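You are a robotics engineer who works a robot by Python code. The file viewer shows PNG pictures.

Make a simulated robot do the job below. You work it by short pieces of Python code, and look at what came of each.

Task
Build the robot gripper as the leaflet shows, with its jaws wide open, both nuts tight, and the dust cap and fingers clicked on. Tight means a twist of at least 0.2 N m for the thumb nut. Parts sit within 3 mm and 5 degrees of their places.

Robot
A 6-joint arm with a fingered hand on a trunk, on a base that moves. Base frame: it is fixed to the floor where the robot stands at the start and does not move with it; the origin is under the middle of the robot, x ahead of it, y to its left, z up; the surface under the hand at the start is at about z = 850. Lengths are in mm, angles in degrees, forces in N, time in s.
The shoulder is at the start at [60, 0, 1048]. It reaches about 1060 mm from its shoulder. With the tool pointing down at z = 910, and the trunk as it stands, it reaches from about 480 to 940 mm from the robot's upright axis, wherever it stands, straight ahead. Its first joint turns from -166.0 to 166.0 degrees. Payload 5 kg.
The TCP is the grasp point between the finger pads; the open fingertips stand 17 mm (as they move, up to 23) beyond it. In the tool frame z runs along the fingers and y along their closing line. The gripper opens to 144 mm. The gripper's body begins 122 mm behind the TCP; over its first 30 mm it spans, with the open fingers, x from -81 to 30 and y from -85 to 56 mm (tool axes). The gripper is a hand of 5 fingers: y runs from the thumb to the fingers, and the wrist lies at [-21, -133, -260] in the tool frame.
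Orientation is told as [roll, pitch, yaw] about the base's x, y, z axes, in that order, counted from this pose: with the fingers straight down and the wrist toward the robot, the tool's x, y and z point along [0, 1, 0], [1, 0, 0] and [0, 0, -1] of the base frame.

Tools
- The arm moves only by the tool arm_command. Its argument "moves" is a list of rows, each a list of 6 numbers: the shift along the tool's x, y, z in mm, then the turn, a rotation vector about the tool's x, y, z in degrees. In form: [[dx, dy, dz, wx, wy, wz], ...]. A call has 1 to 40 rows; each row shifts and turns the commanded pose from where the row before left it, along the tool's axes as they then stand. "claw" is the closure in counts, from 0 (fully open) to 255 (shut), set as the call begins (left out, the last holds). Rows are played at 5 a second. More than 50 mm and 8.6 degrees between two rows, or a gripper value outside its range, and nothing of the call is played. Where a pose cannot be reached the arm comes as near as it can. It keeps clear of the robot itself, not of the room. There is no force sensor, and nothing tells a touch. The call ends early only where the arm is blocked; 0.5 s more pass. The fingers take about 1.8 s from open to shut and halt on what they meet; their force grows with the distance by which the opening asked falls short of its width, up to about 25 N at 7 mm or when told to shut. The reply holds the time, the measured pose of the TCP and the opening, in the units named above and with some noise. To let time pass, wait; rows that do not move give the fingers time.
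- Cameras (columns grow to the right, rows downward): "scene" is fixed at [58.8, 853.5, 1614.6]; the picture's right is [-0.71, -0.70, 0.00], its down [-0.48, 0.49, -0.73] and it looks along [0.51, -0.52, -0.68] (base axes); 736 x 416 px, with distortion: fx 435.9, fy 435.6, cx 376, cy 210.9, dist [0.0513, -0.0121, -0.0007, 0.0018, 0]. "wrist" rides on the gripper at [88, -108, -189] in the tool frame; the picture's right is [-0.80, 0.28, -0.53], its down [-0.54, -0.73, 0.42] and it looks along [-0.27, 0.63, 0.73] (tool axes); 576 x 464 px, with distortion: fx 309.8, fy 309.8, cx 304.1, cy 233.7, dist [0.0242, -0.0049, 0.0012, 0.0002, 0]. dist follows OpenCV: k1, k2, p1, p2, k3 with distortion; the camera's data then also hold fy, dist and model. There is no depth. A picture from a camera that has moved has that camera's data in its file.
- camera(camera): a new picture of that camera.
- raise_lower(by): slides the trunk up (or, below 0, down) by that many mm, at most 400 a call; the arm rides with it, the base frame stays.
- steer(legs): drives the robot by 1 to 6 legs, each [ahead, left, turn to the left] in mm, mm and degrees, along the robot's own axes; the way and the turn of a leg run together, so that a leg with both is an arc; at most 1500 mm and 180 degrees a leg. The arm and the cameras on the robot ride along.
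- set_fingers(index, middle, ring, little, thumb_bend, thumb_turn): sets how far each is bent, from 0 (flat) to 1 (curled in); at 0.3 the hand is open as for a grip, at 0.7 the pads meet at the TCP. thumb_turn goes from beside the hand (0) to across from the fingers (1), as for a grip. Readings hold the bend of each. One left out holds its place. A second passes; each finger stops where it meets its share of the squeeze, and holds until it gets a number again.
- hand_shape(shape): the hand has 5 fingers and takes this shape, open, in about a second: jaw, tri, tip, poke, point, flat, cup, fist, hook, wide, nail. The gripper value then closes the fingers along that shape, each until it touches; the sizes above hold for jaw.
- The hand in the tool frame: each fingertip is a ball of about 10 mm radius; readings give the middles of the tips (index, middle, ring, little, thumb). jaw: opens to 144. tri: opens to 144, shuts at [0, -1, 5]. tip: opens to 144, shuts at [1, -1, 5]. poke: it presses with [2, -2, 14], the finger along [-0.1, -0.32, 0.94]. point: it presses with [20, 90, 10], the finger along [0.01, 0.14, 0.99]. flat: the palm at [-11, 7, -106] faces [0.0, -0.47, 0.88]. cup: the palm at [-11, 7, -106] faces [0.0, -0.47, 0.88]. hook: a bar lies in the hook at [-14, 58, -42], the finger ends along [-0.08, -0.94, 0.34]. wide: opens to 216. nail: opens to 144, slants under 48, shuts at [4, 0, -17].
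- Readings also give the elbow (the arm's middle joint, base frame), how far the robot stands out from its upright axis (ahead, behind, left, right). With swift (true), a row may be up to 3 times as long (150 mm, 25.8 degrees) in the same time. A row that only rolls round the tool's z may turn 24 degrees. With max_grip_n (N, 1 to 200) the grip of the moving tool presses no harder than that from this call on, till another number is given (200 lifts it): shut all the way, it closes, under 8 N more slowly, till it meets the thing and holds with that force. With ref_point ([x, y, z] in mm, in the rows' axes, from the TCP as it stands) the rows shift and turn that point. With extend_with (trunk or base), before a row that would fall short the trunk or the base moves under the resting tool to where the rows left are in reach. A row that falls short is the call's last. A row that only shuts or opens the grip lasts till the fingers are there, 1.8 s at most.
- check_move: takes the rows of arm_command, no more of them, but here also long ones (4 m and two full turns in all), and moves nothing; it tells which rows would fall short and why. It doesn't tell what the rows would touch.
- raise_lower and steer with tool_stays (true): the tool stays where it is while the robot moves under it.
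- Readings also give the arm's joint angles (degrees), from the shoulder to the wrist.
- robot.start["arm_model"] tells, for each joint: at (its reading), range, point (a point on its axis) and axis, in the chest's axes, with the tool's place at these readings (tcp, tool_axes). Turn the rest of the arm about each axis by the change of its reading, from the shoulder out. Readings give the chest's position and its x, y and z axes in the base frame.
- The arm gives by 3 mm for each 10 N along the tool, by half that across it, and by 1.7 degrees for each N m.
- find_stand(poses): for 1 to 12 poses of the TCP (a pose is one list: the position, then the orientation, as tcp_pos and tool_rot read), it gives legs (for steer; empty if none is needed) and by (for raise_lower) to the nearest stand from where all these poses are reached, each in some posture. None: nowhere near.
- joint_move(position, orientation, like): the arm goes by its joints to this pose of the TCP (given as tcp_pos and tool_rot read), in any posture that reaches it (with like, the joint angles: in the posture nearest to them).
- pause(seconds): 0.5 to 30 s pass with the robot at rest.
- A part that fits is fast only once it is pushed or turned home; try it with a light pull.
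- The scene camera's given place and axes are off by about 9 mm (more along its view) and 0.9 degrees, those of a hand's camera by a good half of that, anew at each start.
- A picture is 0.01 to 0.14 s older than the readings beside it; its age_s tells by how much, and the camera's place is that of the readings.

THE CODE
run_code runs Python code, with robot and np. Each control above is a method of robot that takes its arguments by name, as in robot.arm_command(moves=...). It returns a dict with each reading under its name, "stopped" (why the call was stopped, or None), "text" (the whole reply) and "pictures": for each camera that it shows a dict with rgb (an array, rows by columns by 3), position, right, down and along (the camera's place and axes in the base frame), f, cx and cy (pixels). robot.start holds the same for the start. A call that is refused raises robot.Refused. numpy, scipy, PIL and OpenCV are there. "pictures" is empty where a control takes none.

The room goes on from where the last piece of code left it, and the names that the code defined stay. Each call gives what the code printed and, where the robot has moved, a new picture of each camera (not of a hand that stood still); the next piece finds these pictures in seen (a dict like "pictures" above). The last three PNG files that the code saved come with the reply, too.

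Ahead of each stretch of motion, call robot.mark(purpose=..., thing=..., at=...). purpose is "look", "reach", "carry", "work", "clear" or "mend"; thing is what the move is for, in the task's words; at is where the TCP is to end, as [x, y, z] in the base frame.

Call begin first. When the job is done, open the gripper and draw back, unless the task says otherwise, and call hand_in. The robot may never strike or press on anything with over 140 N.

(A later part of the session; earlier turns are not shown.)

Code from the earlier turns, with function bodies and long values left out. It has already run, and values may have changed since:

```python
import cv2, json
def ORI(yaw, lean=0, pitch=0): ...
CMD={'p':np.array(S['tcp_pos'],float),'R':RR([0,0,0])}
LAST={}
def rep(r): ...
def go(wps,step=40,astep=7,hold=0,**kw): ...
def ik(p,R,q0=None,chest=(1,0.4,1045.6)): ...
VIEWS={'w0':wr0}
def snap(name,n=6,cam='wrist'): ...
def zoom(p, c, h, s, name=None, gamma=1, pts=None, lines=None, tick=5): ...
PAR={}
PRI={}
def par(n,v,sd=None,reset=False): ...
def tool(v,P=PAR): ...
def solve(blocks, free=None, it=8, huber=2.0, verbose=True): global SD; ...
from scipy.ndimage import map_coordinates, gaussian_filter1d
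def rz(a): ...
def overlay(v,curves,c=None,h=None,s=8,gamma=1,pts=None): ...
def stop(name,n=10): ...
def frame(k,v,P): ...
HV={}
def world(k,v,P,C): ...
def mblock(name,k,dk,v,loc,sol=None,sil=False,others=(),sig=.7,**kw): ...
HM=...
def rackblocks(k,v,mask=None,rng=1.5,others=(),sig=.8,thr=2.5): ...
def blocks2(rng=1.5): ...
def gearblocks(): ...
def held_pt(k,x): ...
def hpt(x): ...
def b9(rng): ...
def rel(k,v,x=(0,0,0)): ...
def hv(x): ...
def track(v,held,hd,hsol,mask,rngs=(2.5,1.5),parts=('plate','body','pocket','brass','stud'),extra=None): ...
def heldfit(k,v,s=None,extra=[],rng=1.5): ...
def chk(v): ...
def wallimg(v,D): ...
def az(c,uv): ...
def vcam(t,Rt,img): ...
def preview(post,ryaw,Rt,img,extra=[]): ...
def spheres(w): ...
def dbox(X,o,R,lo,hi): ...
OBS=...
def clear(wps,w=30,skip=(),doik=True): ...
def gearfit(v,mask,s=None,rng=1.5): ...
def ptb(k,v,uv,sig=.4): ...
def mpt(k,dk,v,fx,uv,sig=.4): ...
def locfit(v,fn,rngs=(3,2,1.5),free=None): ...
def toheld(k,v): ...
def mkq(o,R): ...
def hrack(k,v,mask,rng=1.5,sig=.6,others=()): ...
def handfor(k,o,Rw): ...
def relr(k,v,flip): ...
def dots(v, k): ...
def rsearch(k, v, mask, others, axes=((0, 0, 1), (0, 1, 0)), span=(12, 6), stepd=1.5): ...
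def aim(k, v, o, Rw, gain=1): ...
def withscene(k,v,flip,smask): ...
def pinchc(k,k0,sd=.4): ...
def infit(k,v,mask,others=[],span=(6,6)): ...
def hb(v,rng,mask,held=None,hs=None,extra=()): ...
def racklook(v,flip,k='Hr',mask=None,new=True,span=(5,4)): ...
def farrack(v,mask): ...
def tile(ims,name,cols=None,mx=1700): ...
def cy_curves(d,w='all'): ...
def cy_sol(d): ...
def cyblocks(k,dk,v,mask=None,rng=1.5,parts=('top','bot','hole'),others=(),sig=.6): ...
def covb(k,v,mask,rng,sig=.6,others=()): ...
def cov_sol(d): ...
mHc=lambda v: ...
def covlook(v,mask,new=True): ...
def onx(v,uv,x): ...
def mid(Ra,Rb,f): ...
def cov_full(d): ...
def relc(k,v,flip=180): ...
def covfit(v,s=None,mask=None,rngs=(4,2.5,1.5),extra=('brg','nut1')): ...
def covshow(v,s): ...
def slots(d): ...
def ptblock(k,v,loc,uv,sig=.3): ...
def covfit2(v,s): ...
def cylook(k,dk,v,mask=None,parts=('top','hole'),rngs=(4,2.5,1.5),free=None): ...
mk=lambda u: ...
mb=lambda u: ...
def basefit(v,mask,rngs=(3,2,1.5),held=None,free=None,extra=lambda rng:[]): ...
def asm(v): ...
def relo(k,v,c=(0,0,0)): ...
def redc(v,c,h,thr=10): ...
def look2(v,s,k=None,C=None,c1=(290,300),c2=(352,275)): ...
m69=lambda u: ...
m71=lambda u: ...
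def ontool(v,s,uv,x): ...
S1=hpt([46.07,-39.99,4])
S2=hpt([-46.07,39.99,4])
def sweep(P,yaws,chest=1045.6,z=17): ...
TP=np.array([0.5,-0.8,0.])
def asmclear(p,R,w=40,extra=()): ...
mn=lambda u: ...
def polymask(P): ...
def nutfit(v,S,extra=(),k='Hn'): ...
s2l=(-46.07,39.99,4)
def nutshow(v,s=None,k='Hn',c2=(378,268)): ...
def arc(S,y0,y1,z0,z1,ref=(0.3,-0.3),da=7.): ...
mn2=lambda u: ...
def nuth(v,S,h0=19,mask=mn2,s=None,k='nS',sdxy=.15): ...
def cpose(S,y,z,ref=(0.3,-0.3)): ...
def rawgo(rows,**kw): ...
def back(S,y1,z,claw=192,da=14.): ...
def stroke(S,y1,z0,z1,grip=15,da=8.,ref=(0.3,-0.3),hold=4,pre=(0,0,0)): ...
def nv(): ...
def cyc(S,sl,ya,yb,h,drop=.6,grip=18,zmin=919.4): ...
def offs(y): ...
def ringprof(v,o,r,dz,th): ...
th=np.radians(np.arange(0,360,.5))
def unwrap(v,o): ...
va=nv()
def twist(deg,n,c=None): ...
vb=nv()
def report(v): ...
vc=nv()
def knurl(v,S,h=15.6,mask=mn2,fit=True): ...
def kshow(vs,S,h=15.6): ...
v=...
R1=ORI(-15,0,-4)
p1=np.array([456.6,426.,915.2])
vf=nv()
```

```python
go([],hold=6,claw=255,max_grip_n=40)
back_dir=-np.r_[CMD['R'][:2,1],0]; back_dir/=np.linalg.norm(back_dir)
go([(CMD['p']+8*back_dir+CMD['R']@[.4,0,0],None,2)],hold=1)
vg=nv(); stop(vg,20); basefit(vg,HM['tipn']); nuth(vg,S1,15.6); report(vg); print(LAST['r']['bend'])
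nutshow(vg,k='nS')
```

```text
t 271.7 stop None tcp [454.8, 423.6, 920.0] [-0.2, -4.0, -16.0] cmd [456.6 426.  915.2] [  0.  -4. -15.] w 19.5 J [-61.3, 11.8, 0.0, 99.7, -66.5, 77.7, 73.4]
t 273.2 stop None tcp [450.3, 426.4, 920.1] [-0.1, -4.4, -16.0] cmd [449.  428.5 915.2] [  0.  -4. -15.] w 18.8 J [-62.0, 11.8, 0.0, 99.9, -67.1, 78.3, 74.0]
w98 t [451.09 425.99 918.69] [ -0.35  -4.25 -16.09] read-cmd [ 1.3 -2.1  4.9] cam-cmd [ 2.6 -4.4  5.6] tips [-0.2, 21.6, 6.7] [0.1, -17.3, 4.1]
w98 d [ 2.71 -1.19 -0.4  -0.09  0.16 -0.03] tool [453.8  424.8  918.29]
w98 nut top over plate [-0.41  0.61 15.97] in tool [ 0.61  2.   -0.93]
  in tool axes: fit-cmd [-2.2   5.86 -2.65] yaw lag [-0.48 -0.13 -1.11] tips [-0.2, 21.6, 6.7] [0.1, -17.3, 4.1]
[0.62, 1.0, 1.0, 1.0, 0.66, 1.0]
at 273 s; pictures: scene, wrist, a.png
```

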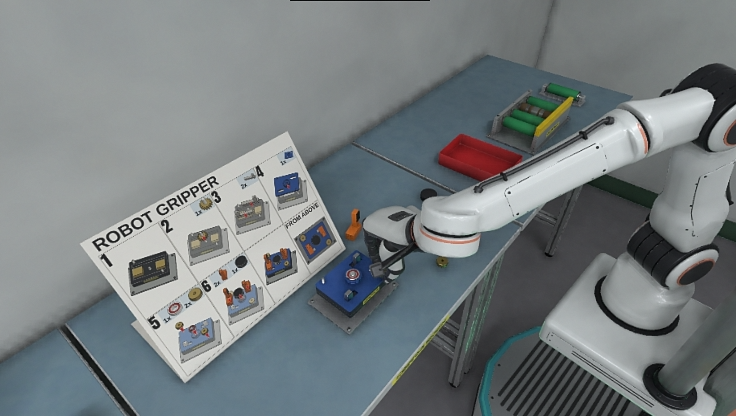

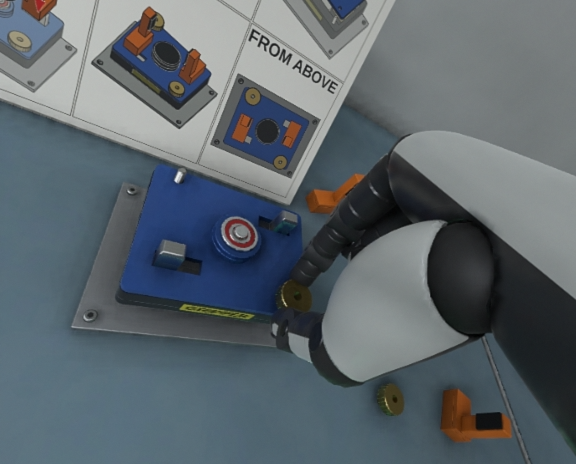

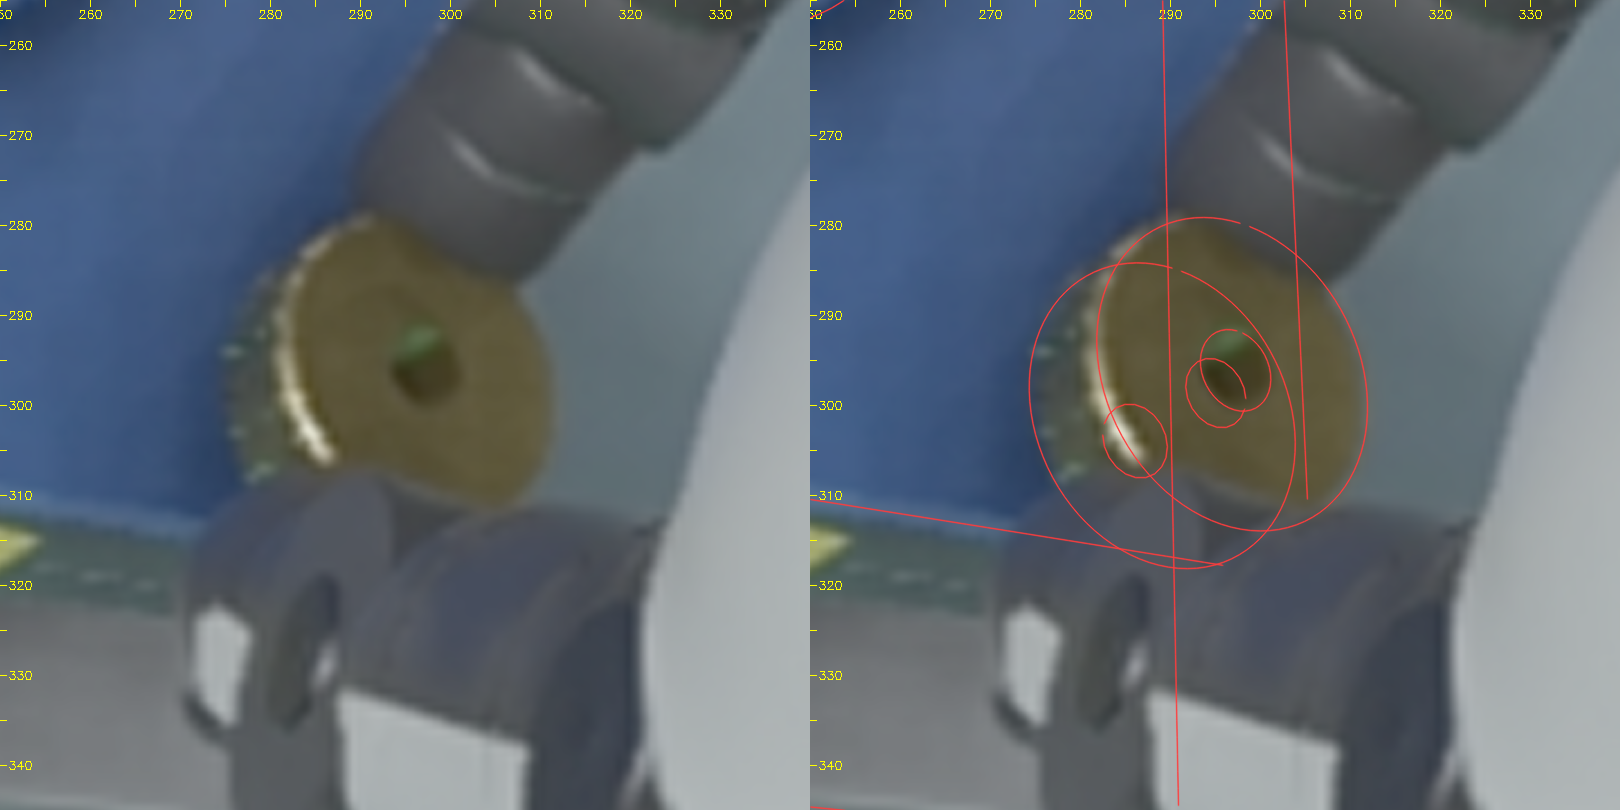

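```python
c=CMD['p']+CMD['R']@[0.8,6.0,4.5]
W=twist(25,6,c); W=[(w[0]+w[1]@[-1.2*(i+1)/6,0,0],w[1]) for i,w in enumerate(W)]
go(W,hold=1)
vh=nv(); stop(vh,20); basefit(vh,HM['tipn']); nuth(vh,S1,15.6); report(vh); print(LAST['r']['bend'])
kshow([vf,vg,vh],S1)
tile([zoom(VIEWS[v],(295,297),(30,30),9,gamma=.6) for v in(vf,vg,vh)],'b.png',3)
```

```text
t 274.8 stop None tcp [452.9, 429.5, 920.1] [0.0, -4.1, -40.2] cmd [449.2 430.1 915.2] [  0.  -4. -40.] w 18.5 J [-62.7, 22.1, 0.0, 85.8, -71.8, 102.1, 79.7]
w99 t [453.33 428.86 918.63] [ -0.06  -4.23 -40.27] read-cmd [ 3.7 -0.6  4.9] cam-cmd [ 6.4 -2.2  5.4] tips [-0.2, 21.6, 6.7] [-5.5, -16.6, 2.5]
w99 d [ 1.4  -1.67 -0.31  0.02 -0.08  0.12] tool [454.72 427.19 918.31]
w99 nut top over plate [-0.07  0.39 15.45] in tool [-1.47  2.46 -0.34]
  in tool axes: fit-cmd [ 1.35  6.36 -2.64] yaw lag [ 0.01 -0.29 -0.15] tips [-0.2, 21.6, 6.7] [-5.5, -16.6, 2.5]
[0.62, 1.0, 1.0, 1.0, 0.66, 1.0]
at 275 s; pictures: scene, wrist, a.png, b.png
```

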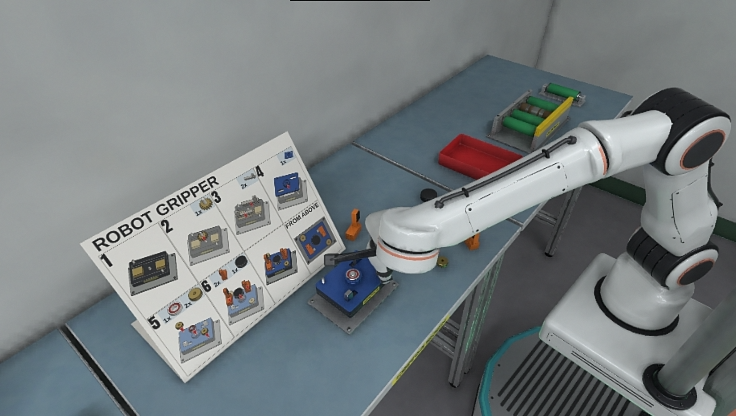

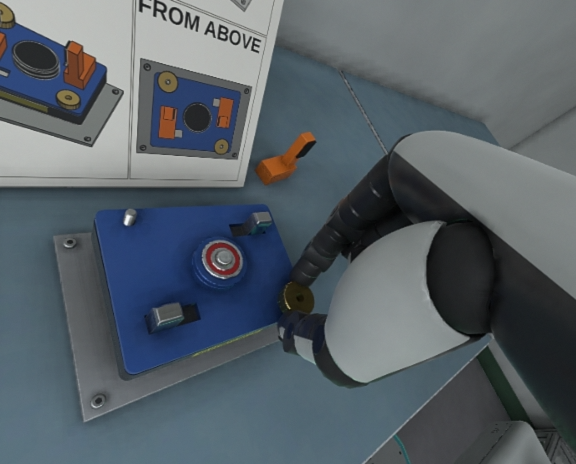

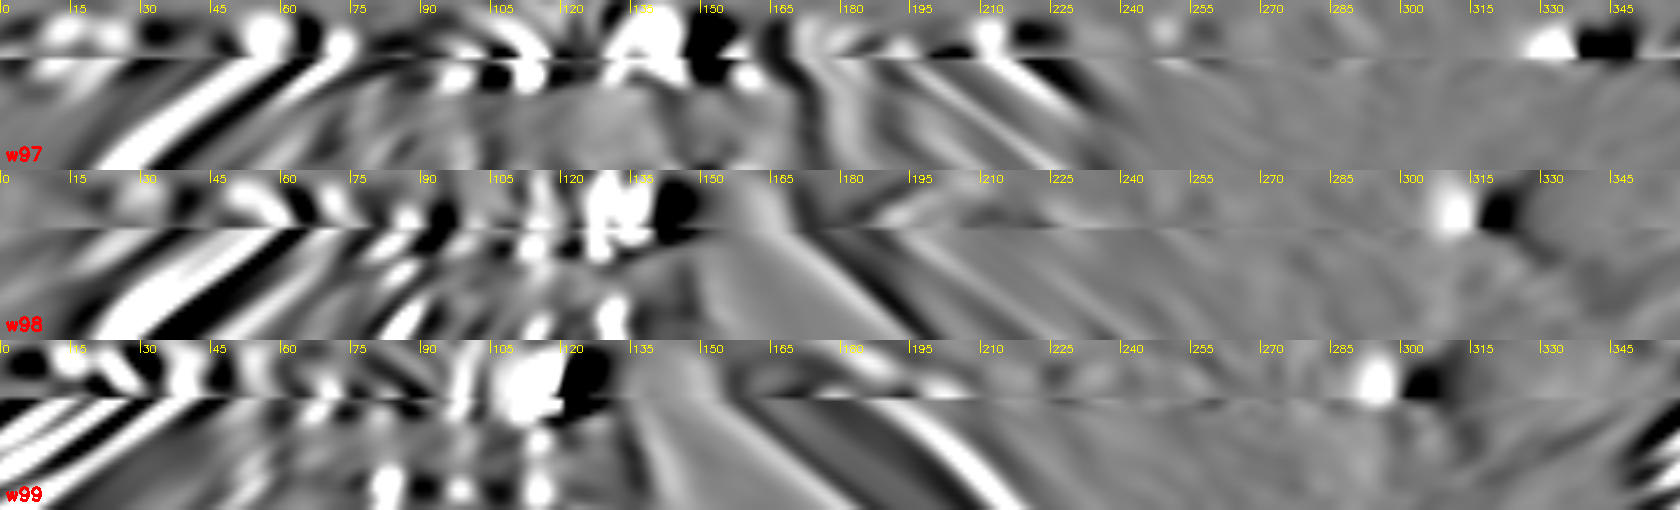

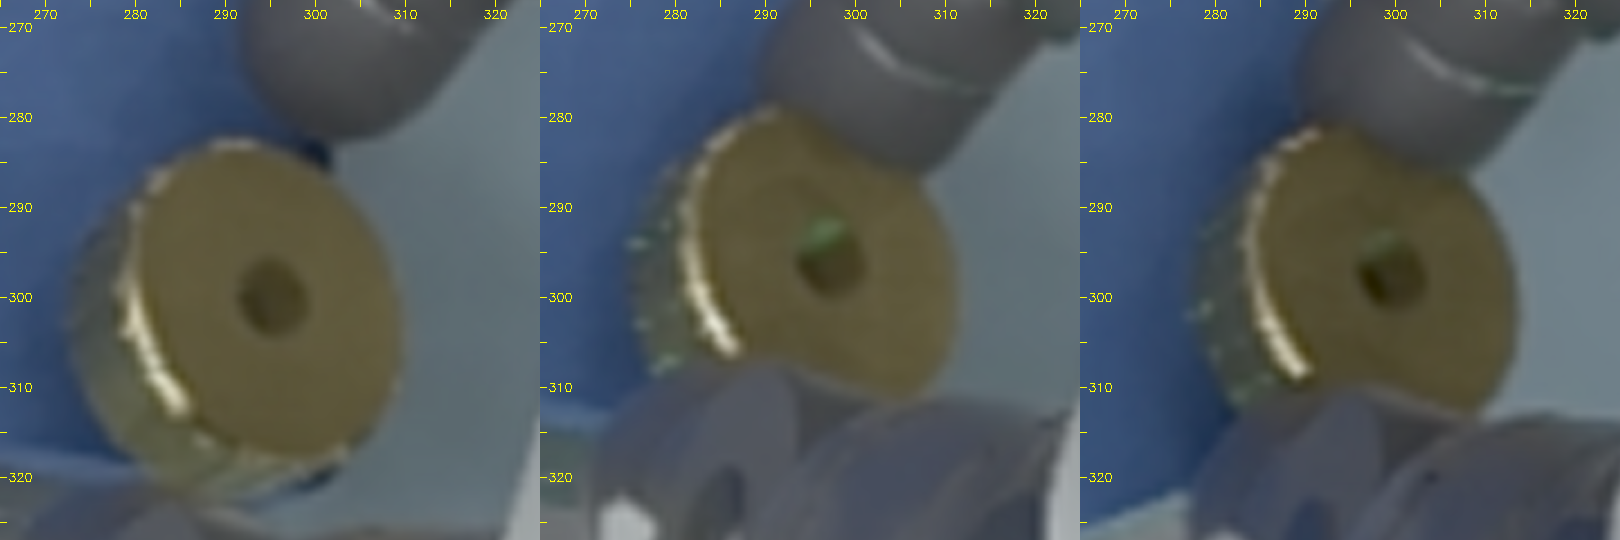

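```python
p0=CMD['p'].copy(); R0_=CMD['R'].copy()
robot.mark(purpose='clear',thing='thumb nut',at=(p0+[0,0,35]).tolist())
pa=p0+R0_@[1.,5,0]
go([(p0,None),(pa,None,2.5),(pa+[0,0,8],None,8),(pa+[-2,-4,32],None,24)],claw=184)
Rn=ORI(40); pn2=np.r_[PAR['nut2'][:2],851.4+16.]-Rn@TP
print(OBS)
wps=[([432,350,945],ORI(0),35),(pn2+[3,12,48],ORI(35),35),(pn2+[-1,1,20],Rn,15)]
clear(wps+[(pn2,Rn)],40)
robot.mark(purpose='reach',thing='thumb nut',at=pn2.tolist())
go(wps,astep=8)
v=nv(); stop(v); snap('s'+v[1:],8,'scene'); HV['s'+v[1:]]=v
B=cylook('nut2','nutd',v,lambda u:u[1]<322,('top','hole'))
a=overlay(v,world('nut2',v,PAR,cy_curves(PAR['nutd'])),h=(55,55),s=7,gamma=.6)
s='s'+v[1:]; b=overlay(s,asm(s),c=(362,278),h=(40,35),s=11,gamma=.6)
tile([a,b],'a.png',2)
```

```text
t 277.5 stop None tcp [452.0, 423.4, 953.9] [-0.2, -3.9, -40.8] cmd [451.6 423.7 947.5] [  0.  -4. -40.] w 41.9 J [-62.4, 20.6, 0.0, 83.3, -73.4, 106.6, 74.9]
{'leaf': (array([596.6656012 , 396.73105095, 855.        ]), array([[-0.0713718 ,  0.49496724,  0.86597546],
       [ 0.99744978,  0.03541702,  0.06196425],
       [ 0.        ,  0.86818953, -0.49623275]]), (-3, 0, -5), (423, 303, 5)), 'fA': (array([625., 345., 853.]), array([[ 1., -0.,  0.],
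       [ 0.,  1.,  0.],
       [ 0.,  0.,  1.]]), (-22, -28, 0), (22, 28, 68)), 'fB': (array([408., 180., 853.]), array([[ 1., -0.,  0.],
       [ 0.,  1.,  0.],
       [ 0.,  0.,  1.]]), (-30, -25, 0), (30, 25, 68)), 'hou': (array([489.81035386, 472.98954368, 901.47351392]), array([[ 0.06975647,  0.99756405,  0.        ],
       [-0.99756405,  0.06975647,  0.        ],
       [ 0.        ,  0.        ,  1.        ]]), (-64, -50, -48), (64, 50, 0))}
{'leaf': (134, 0, [449.0, 413.0, 947.0]), 'fA': (121, 1, [443.0, 392.0, 946.0]), 'fB': (24, 5, [409.0, 279.0, 867.0]), 'hou': (31, 3, [449.0, 413.0, 947.0]), 'wall': (406, 1, [449.0, 413.0, 947.0]), 'table': (-3, 3, [409.0, 279.0, 867.0])} ikerr 0.0
qmin [-62. -10.   0.  98. -68.   8. -37.] qmax [-34.  21.   0. 142.  28.  86.  89.] maxstep [ 3.  4.  0.  5. 19.  6. 24.]
t 281.2 stop None tcp [403.7, 279.7, 892.0] [-0.2, 0.0, 39.0] cmd [407.5 279.7 887.4] [-0.  0. 40.] w 41.9 J [-35.3, -18.7, 0.0, 134.3, -3.5, 31.9, -15.3]
w100 t [406.08 278.99 890.45] [-0.13  0.18 38.91] read-cmd [-3.8 -0.   4.6] cam-cmd [-2.9 -1.3  4.6] tips [-0.2, 29.8, 5.2] [-1.1, -30.7, 3.5]
w100 d [-0.72  0.6   0.78 -0.   -0.01  0.  ] tool [405.36 279.58 891.23] nut2 in tool [-2.12  1.2  24.53]
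at 281 s; pictures: scene, wrist, a.png
```

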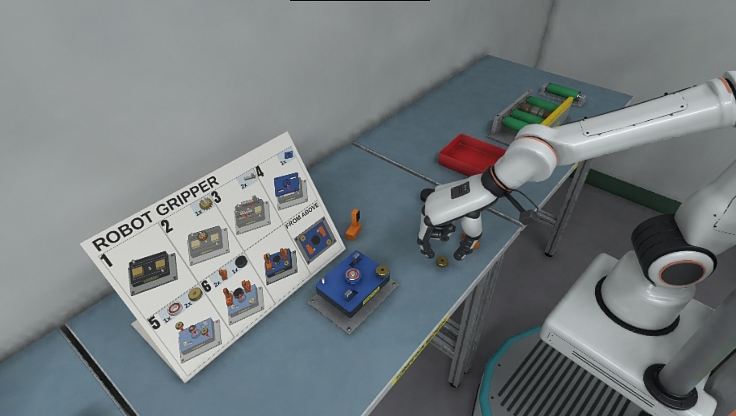

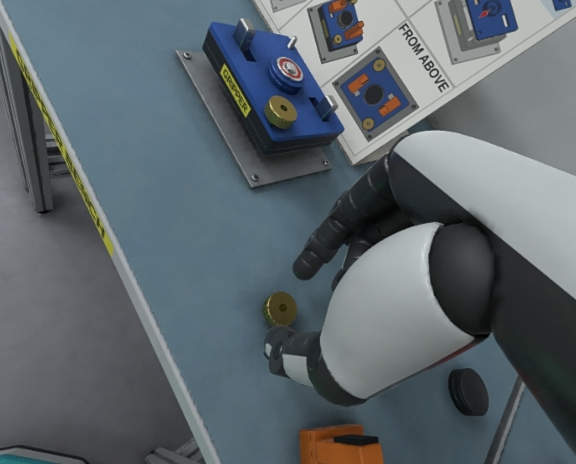

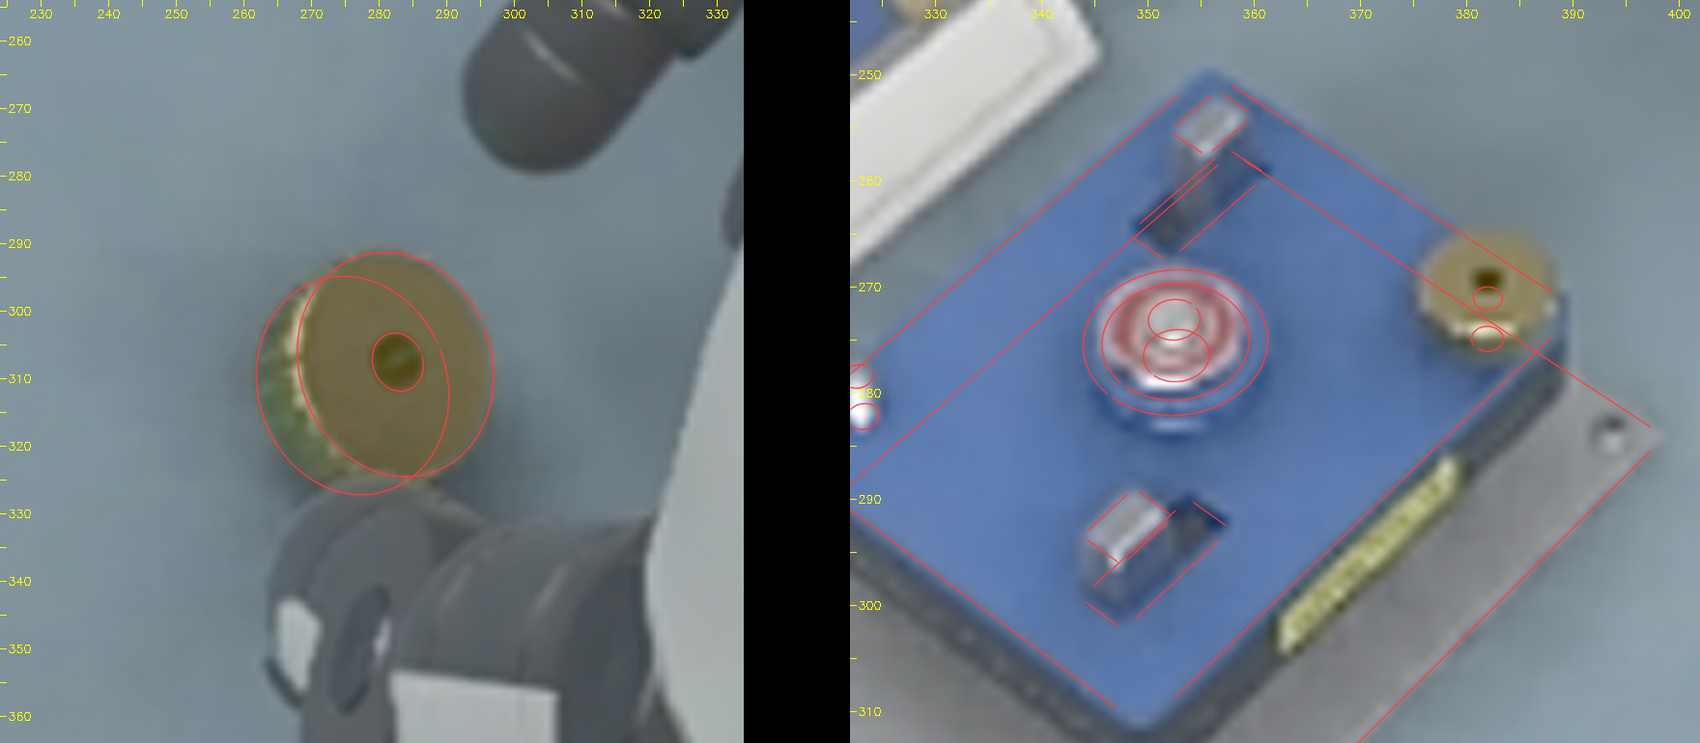

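```python
v='w100'
B=basefit(v,HM['tipn'],extra=lambda rng:cyblocks('nut2','nutd',v,lambda u:u[1]<322,rng,('top','hole')))
t,Rt=tool(v); e=Rt.T@(PAR['nut2'][:3]-t); print(e.round(2))
CMD['R']=rz(-0.9)@CMD['R']; CMD['p']=CMD['p']+[-3.0,0.3,2.3]   # my book-keeping had drifted from the arm's aim
p1=CMD['p']+CMD['R']@[e[0]+.1,e[1]+.4,min(e[2],24.6)-.3]
go([(p1+[0,0,6],None,9),(p1,None,3)])
go([],hold=5,claw=255,max_grip_n=10)
v=nv(); stop(v)
par('Hn',[-0.5,-.2,0.0,0,0,0],[1.5,1.5,.6,.01,.5,.5],reset=True)
for rng in (3,2,1.5): solve(cyblocks('Hn','nutd',v,mn,rng,('top','hole')),free=['Hn'],it=4,verbose=False)
print(PAR['Hn'].round(2))
B=basefit(v,HM['tipn']); print('nut top',frame('Hn',v,PAR)[0].round(1))
nutshow(v)
```

```text
w100 d [-0.33  0.51 -0.16 -0.08 -0.2   0.18] tool [405.75 279.5  890.29]
[-1.74  0.9  23.6 ]
t 282.3 stop None tcp [405.0, 280.0, 870.1] [-0.1, 0.1, 39.0] cmd [406.6 279.6 866.4] [-0.   0.  39.1] w 41.9 J [-35.0, -16.8, 0.0, 136.3, -1.3, 27.6, -15.4]
t 284.6 stop None tcp [404.5, 280.0, 869.7] [-0.2, 0.0, 39.0] cmd [406.6 279.6 866.4] [-0.   0.  39.1] w 23.7 J [-35.1, -16.9, 0.0, 136.4, -1.4, 27.5, -15.2]
w101 t [407.1  279.32 868.11] [-0.24  0.08 38.95] read-cmd [-2.1  0.4  3.3] cam-cmd [ 1.2 -0.3  1.8] tips [1.3, 19.7, 4.8] [0.3, -21.6, 3.7]
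[-1.05 -1.52 -0.86  0.    0.82  0.52]
w101 d [-1.09 -0.49 -1.06 -0.03 -0.16  0.06] tool [406.01 278.83 867.05]
nut top [406.2 277.  866.2]
at 285 s; pictures: scene, wrist, a.png
```

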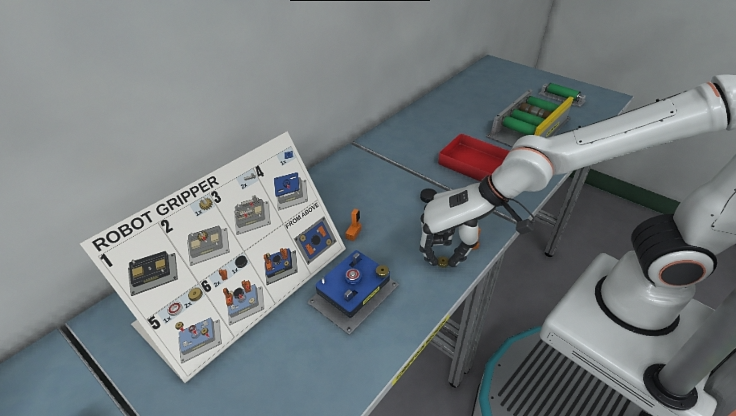

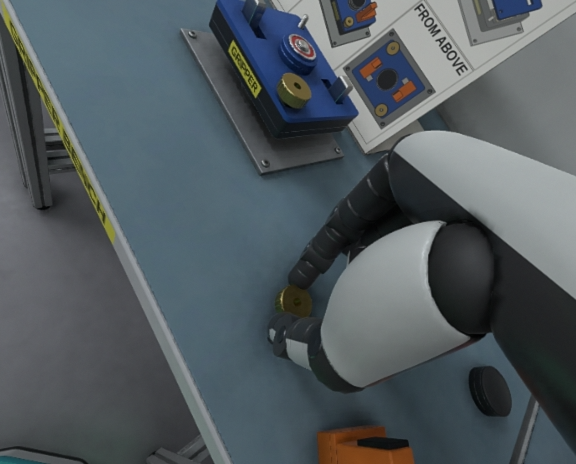

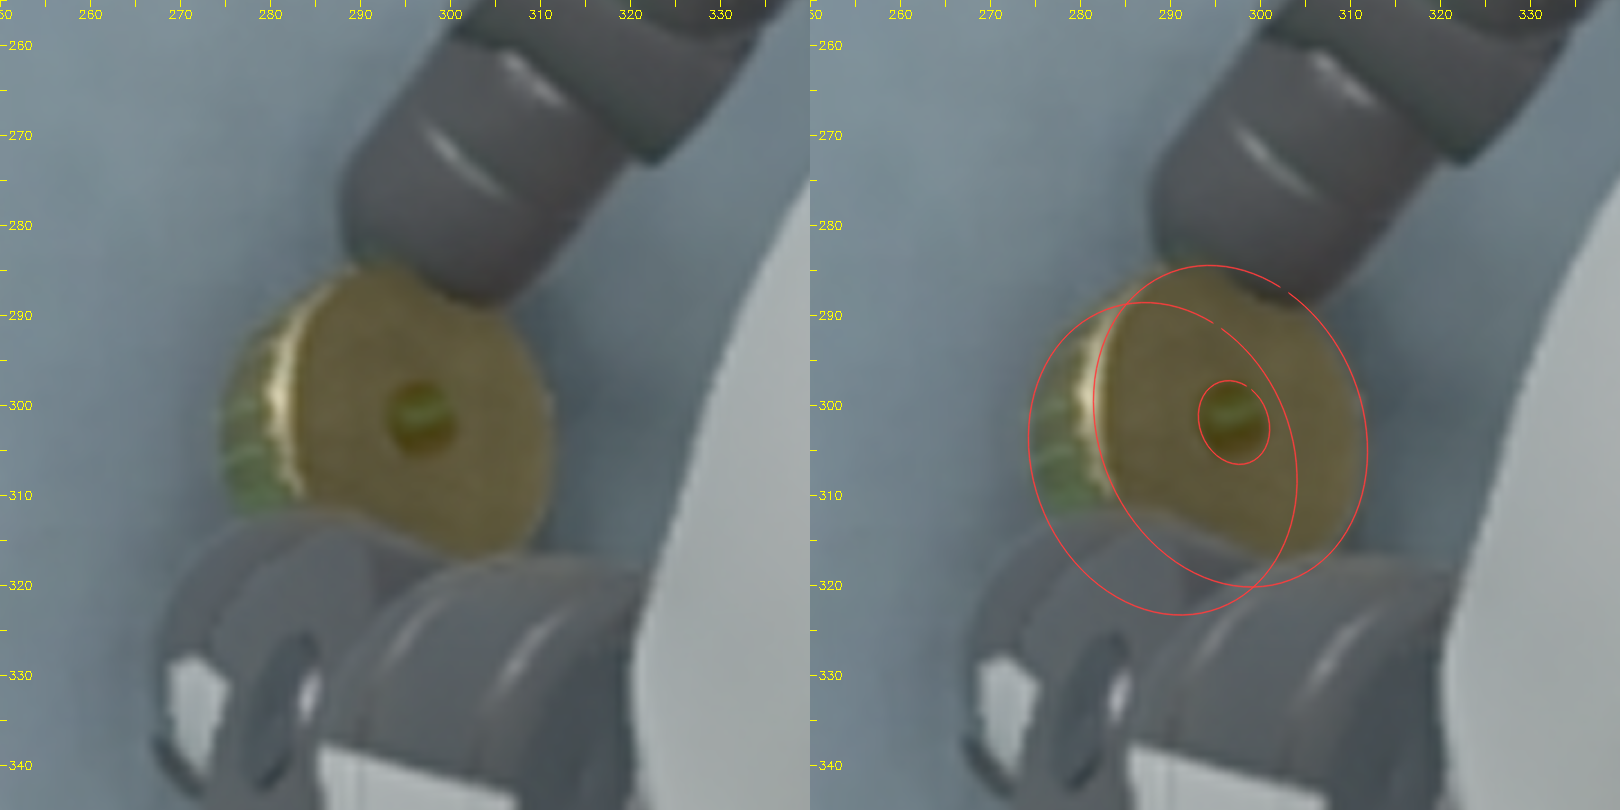

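```python
robot.mark(purpose='carry',thing='thumb nut',at=(S2+[0,0,20]).tolist())
go([(CMD['p']+[0,0,8],None,4)])
r=robot.raise_lower(by=75); LAST['r']=r; CMD['p']=CMD['p']+[0,0,75]; rep(r); ch=r['chest position'][2]; print(ch)
v=nv(); stop(v); H0=PAR['Hn'].copy()
for rng in (2,1.5): solve(cyblocks('Hn','nutd',v,mn,rng,('top','hole')),free=['Hn'],it=4,verbose=False)
print(H0.round(2),PAR['Hn'].round(2))
qm=ik(S2+[0,0,17],ORI(50),np.array([-43,20,0,90,0,35,-20.]),chest=(1,.4,ch))[0]
for ys in (range(50,150,5),range(50,-75,-5)):
    q=qm.copy()
    for y in ys:
        q,e,pts=ik(S2+[0,0,17],ORI(y),q,chest=(1,.4,ch))
        if y>=115 or y<=-40 or y==45: print(y,q[[0,1,3,4,5,6]].round().astype(int).tolist(),round(e,1),'elbow',pts[3].round())
```

```text
t 285.4 stop None tcp [404.7, 279.7, 877.6] [-0.1, 0.0, 39.0] cmd [406.6 279.6 874.4] [-0.   0.  39.1] w 23.6 J [-35.0, -17.4, 0.0, 135.5, -2.0, 29.0, -15.5]
t 286.9 stop None tcp [405.7, 280.3, 951.8] [-0.2, 0.0, 39.0] cmd [406.6 279.6 949.4] [-0.   0.  39.1] w 23.6 J [-35.1, -17.4, 0.0, 135.3, -2.3, 29.4, -15.4]
1021.8
w102 t [407.9  279.29 950.72] [-0.22  0.1  38.93] read-cmd [-0.9  0.7  2.4] cam-cmd [ 2.4 -0.6  1.6] tips [1.3, 19.7, 4.8] [0.3, -21.6, 3.7]
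[-1.05 -1.52 -0.86  0.    0.82  0.52] [-0.96 -1.49 -0.93 -0.    1.2   0.75]
115 [-37, 44, 61, 14, 84, -114] 0.0 elbow [ 280.  165. 1249.]
120 [-37, 47, 57, 12, 90, -119] 0.0 elbow [ 287.  171. 1236.]
125 [-37, 49, 52, 9, 96, -124] 0.0 elbow [ 295.  178. 1222.]
130 [-37, 53, 46, 6, 102, -129] 0.0 elbow [ 303.  185. 1206.]
135 [-37, 56, 40, 2, 109, -135] 0.0 elbow [ 311.  192. 1187.]
140 [-38, 60, 33, -3, 117, -141] 0.0 elbow [ 319.  200. 1163.]
145 [-38, 67, 20, -10, 128, -148] 0.0 elbow [ 329.  211. 1123.]
45 [-47, 24, 92, -10, 31, -4] 0.0 elbow [ 185.  133. 1328.]
-40 [-59, 46, 58, -68, 102, 74] 0.0 elbow [ 204.  241. 1241.]
-45 [-59, 48, 54, -70, 108, 74] 0.0 elbow [ 209.  250. 1228.]
-50 [-59, 51, 49, -72, 114, 73] 0.0 elbow [ 215.  258. 1212.]
-55 [-59, 55, 43, -75, 121, 72] 0.0 elbow [ 222.  266. 1195.]
-60 [-59, 59, 36, -79, 129, 69] 0.0 elbow [ 229.  275. 1173.]
-65 [-58, 64, 26, -87, 141, 63] 0.0 elbow [ 237.  285. 1142.]
-70 [-58, 72, 12, -102, 159, 49] 2.6 elbow [ 246.  295. 1096.]
at 287 s; pictures: scene, wrist
```

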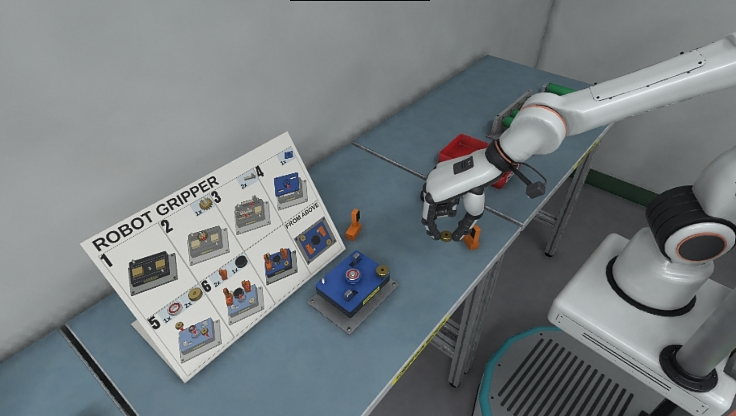

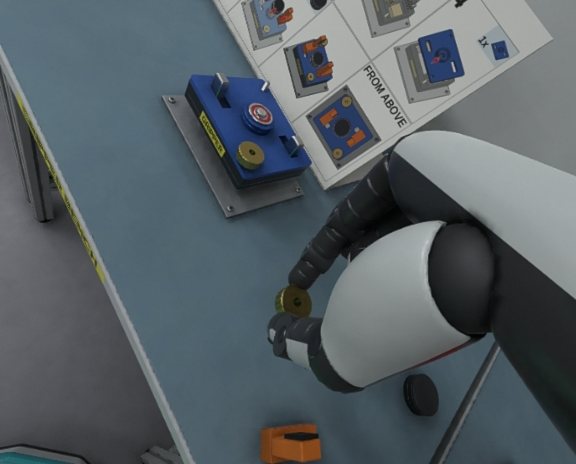

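```python
PAR['Hn'][:]=[-0.9,-1.4,-0.7,0,0,0]
R2=ORI(130); p,_=cpose(S2,130,S2[2]+12.3+15.5+3.5+.7,ref=(-1.4,-.9)); print(p)
wps=[([460,385,958],ORI(78),30),(p+[-8,-16,18],ORI(125),30),(p+[0,0,5],R2,12),(p,R2,5)]
clear(wps+arc(S2,130,-54,920,920),25)
go(wps,astep=8,hold=1)
v=nv(); stop(v); s='s'+v[1:]; snap(s,8,'scene'); HV[s]=v
nutfit(v,s2l)
a=overlay(v,asm(v)+world('Hn',v,PAR,cy_curves(PAR['nutd'],'top')),c=(230,320),h=(150,140),s=4,gamma=.6)
b=overlay(s,asm(s)+world('Hn',s,PAR,cy_curves(PAR['nutd'],'top')),c=(325,272),h=(25,25),s=14,gamma=.6)
tile([a,b],'a.png',2)
```

```text
[526.23710804 522.01955579 932.43560654]
{'leaf': (32, 8, [527.0, 522.0, 919.0]), 'fA': (98, 8, [528.0, 523.0, 918.0]), 'fB': (65, 3, [414.0, 295.0, 951.0]), 'hou': (-1, 3, [528.0, 523.0, 917.0]), 'wall': (211, 18, [526.0, 522.0, 937.0]), 'table': (47, 3, [528.0, 523.0, 917.0])} ikerr 0.0
qmin [ -59.  -12.    0.   47.  -72.   25. -129.] qmax [-32.  55.   0. 135.  30. 116.  78.] maxstep [ 1.  6.  0. 10.  8.  8. 13.]
t 290.0 stop None tcp [523.6, 523.4, 934.2] [0.4, 0.0, 130.2] cmd [526.2 522.  932.4] [ -0.   0. 130.] w 23.6 J [-37.5, 51.5, 0.0, 46.0, 4.5, 103.7, -129.0]
w103 t [525.73 522.17 933.47] [  0.32   0.13 130.13] read-cmd [-2.6  1.4  1.8] cam-cmd [-1.3 -0.   1.3] tips [1.3, 19.7, 4.8] [-0.3, -20.5, 3.7]
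w103 d [-0.98  1.45 -1.36 -0.2   0.06  0.15] tool [524.76 523.62 932.1 ]
nut rel (array([-1.94, -1.89, 28.02]), 'lean', array([-0.5,  0.3]))
at 290 s; pictures: scene, wrist, a.png
```

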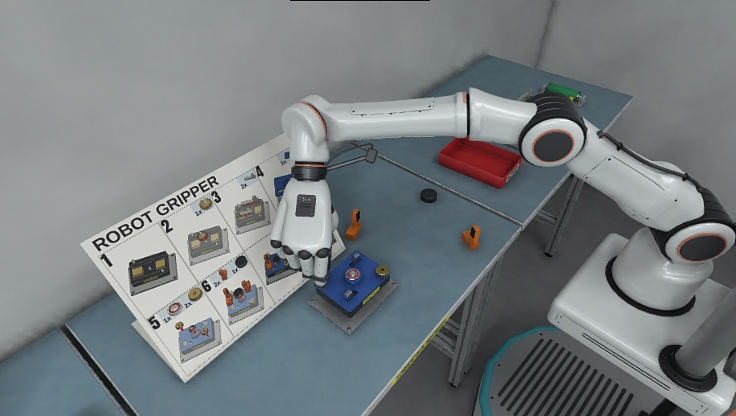

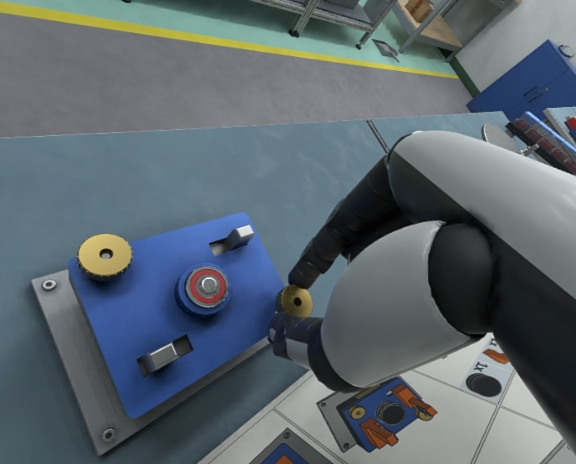

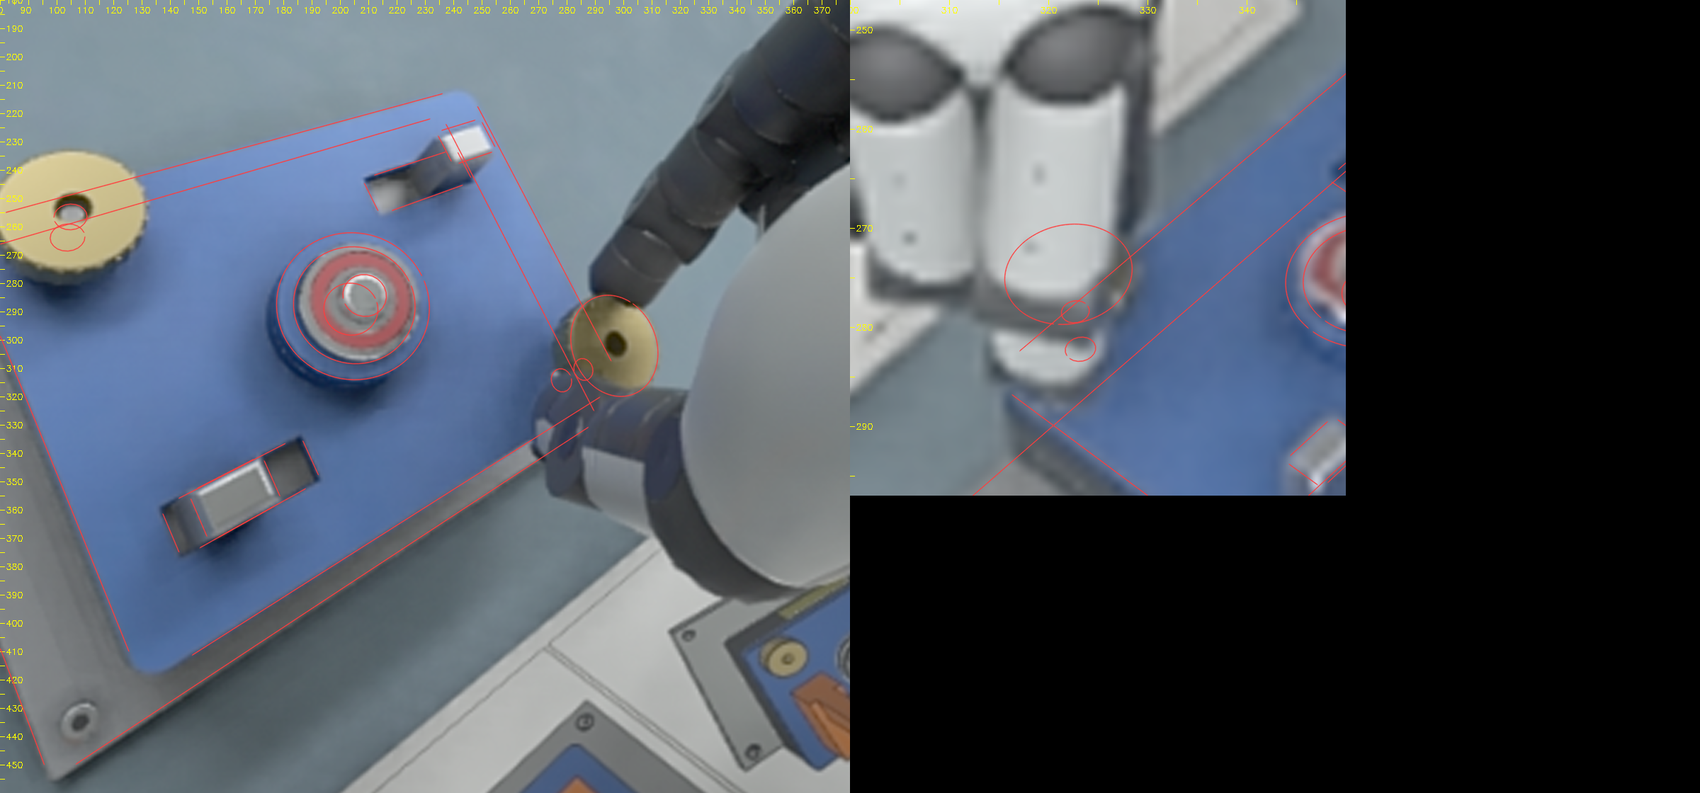

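```python
PRI['Hn']=(PAR['Hn'].copy(),np.array([1.5,1.5,.3,.01,.5,.5]))
def heldnut(v):
    for rng in (2,1.5):
        B=[mblock('nt','Hn','nutd',v,lambda d:cy_curves(d,'top'),cy_sol,rng=rng,mask=mn2,thr=2,sig=.6,mode='yel',sil=True),mblock('nh','Hn','nutd',v,lambda d:cy_curves(d,'hole'),None,rng=rng,mask=mn2,thr=1.5,sig=.4)]
        solve(B,free=['Hn'],it=4,verbose=False)
    e=relo('Hn',v,s2l)[0]; print('Hn',PAR['Hn'].round(2),'rel',e); return e
e=heldnut(v)
p0=CMD['p']+hv([-e[0],-e[1],0])
robot.mark(purpose='work',thing='thumb nut',at=(S2+[0,0,16]).tolist())
go([((CMD['p']+p0)/2+[0,0,1.5],None,3),(p0+[0,0,1.5],None,3),(p0+[0,0,-3.0],None,1.2)],hold=1)
v=nv(); stop(v); basefit(v,HM['tipn']); e=heldnut(v); report(v)
nutshow(v)
```

```text
Hn [-0.67 -1.35 -0.7  -0.    0.09  0.21] rel [-2.1  -2.07 28.02]
t 292.0 stop None tcp [527.4, 521.7, 930.0] [0.3, 0.0, 130.0] cmd [528.5 520.1 929.4] [ -0.   0. 130.] w 22.7 J [-37.2, 51.9, 0.0, 45.7, 4.5, 103.7, -129.3]
w104 t [529.95 520.52 930.01] [  0.16   0.15 130.  ] read-cmd [-1.1  1.6  0.6] cam-cmd [3.2 0.6 1.1] tips [1.3, 19.7, 4.8] [-0.3, -20.5, 3.7]
w104 d [-1.74  1.23 -0.79 -0.22  0.07  0.19] tool [528.21 521.75 929.22]
Hn [-0.59 -1.32 -0.79 -0.    0.59  0.53] rel [-0.03  1.17 25.04]
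  in tool axes: fit-cmd [-0.9   1.44  0.21] yaw lag [0.35 0.26 0.18] tips [1.3, 19.7, 4.8] [-0.3, -20.5, 3.7]
at 292 s; pictures: scene, wrist, a.png
```

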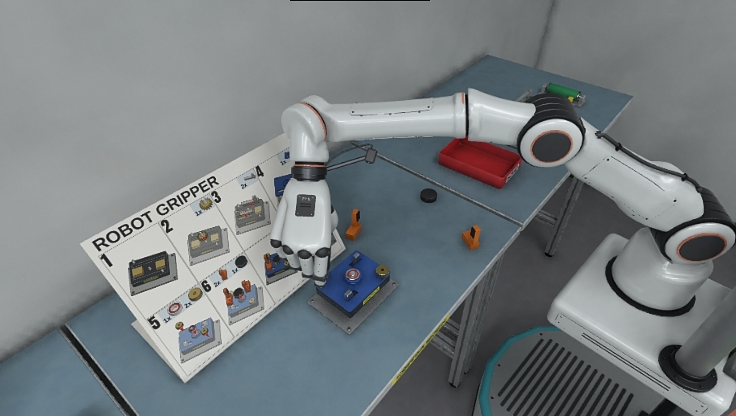

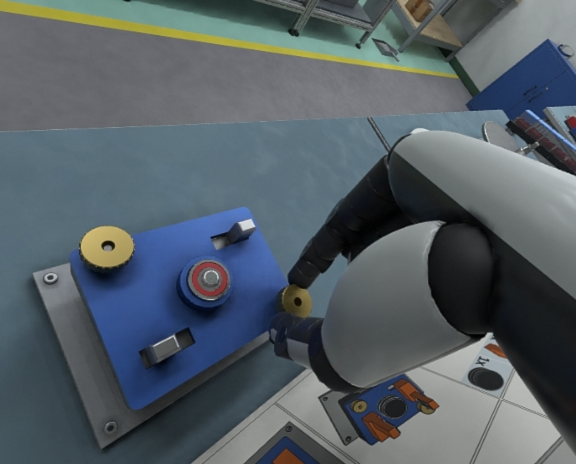

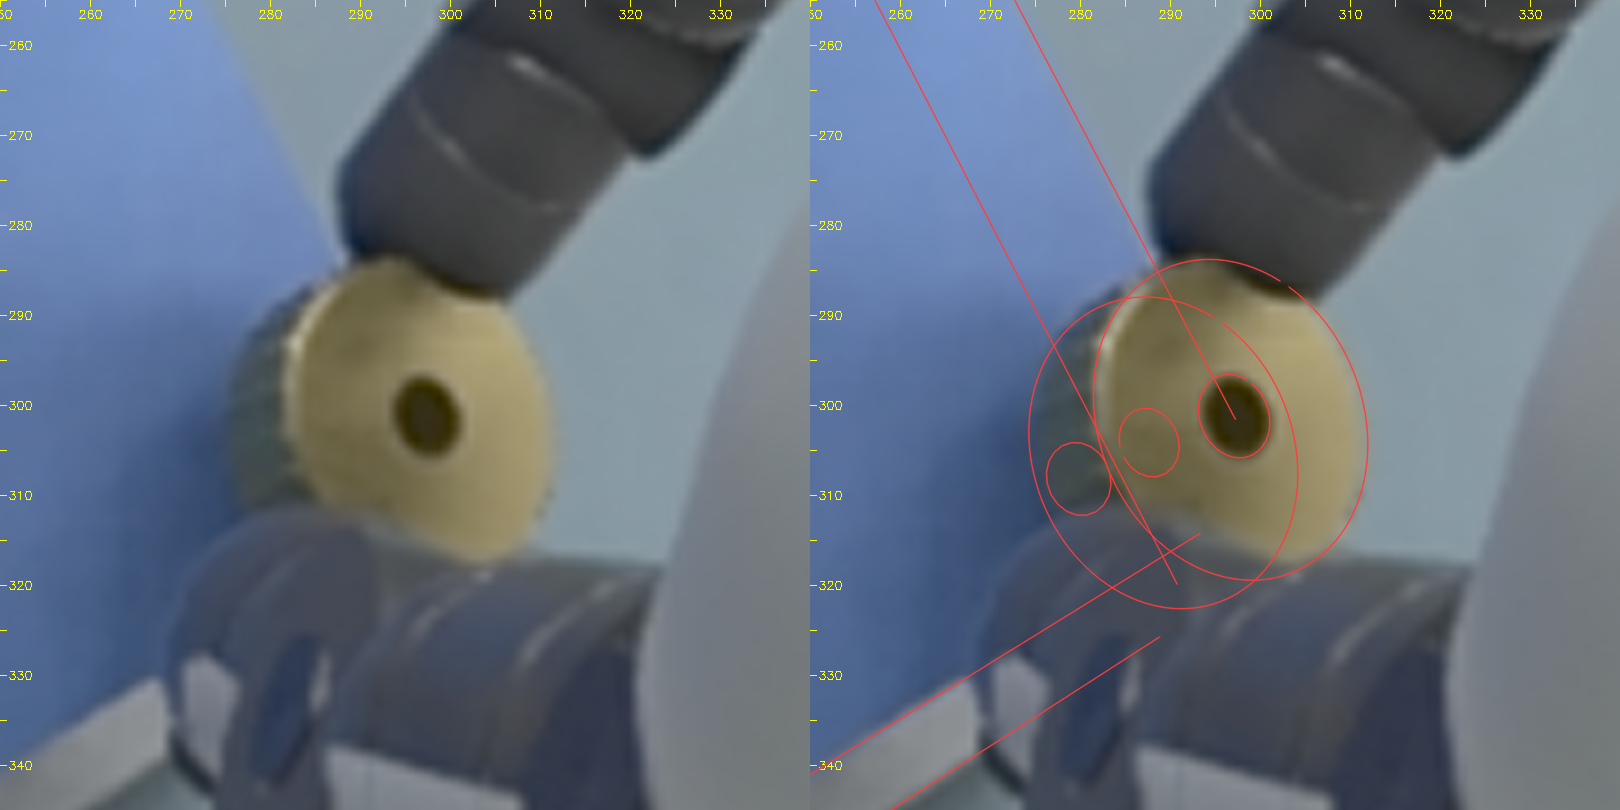

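```python
p0=CMD['p']+hv([0,-0.8,-1.5])
go([(p0,None,1.5),(p0+[0,0,-5.3],None,1.1)],hold=1)
v=nv(); stop(v); basefit(v,HM['tipn']); e=heldnut(v); nuth(v,S2,20); report(v)
nutshow(v)
```

```text
t 293.6 stop None tcp [526.1, 519.4, 925.3] [0.2, 0.0, 130.1] cmd [527.7 520.  922.6] [ -0.   0. 130.] w 22.8 J [-37.2, 51.5, 0.0, 47.1, 5.1, 102.6, -129.5]
w105 t [528.22 519.43 924.35] [  0.15   0.08 130.2 ] read-cmd [-1.6 -0.6  2.7] cam-cmd [ 0.9 -0.3  2.5] tips [-0.3, 20.8, 5.8] [0.4, -21.0, 2.8]
w105 d [-1.41  1.58 -0.16 -0.2   0.07  0.1 ] tool [526.81 521.   924.19]
Hn [ 0.25 -2.07 -0.67 -0.    0.1   0.16] rel [-0.51 -0.16 20.13]
w105 nut top over plate [-0.02 -0.15 20.75] in tool [-1.79 -0.16  0.06]
  in tool axes: fit-cmd [ 0.01  1.29 -1.56] yaw lag [0.33 0.19 0.31] tips [-0.3, 20.8, 5.8] [0.4, -21.0, 2.8]
at 294 s; pictures: scene, wrist, a.png
```

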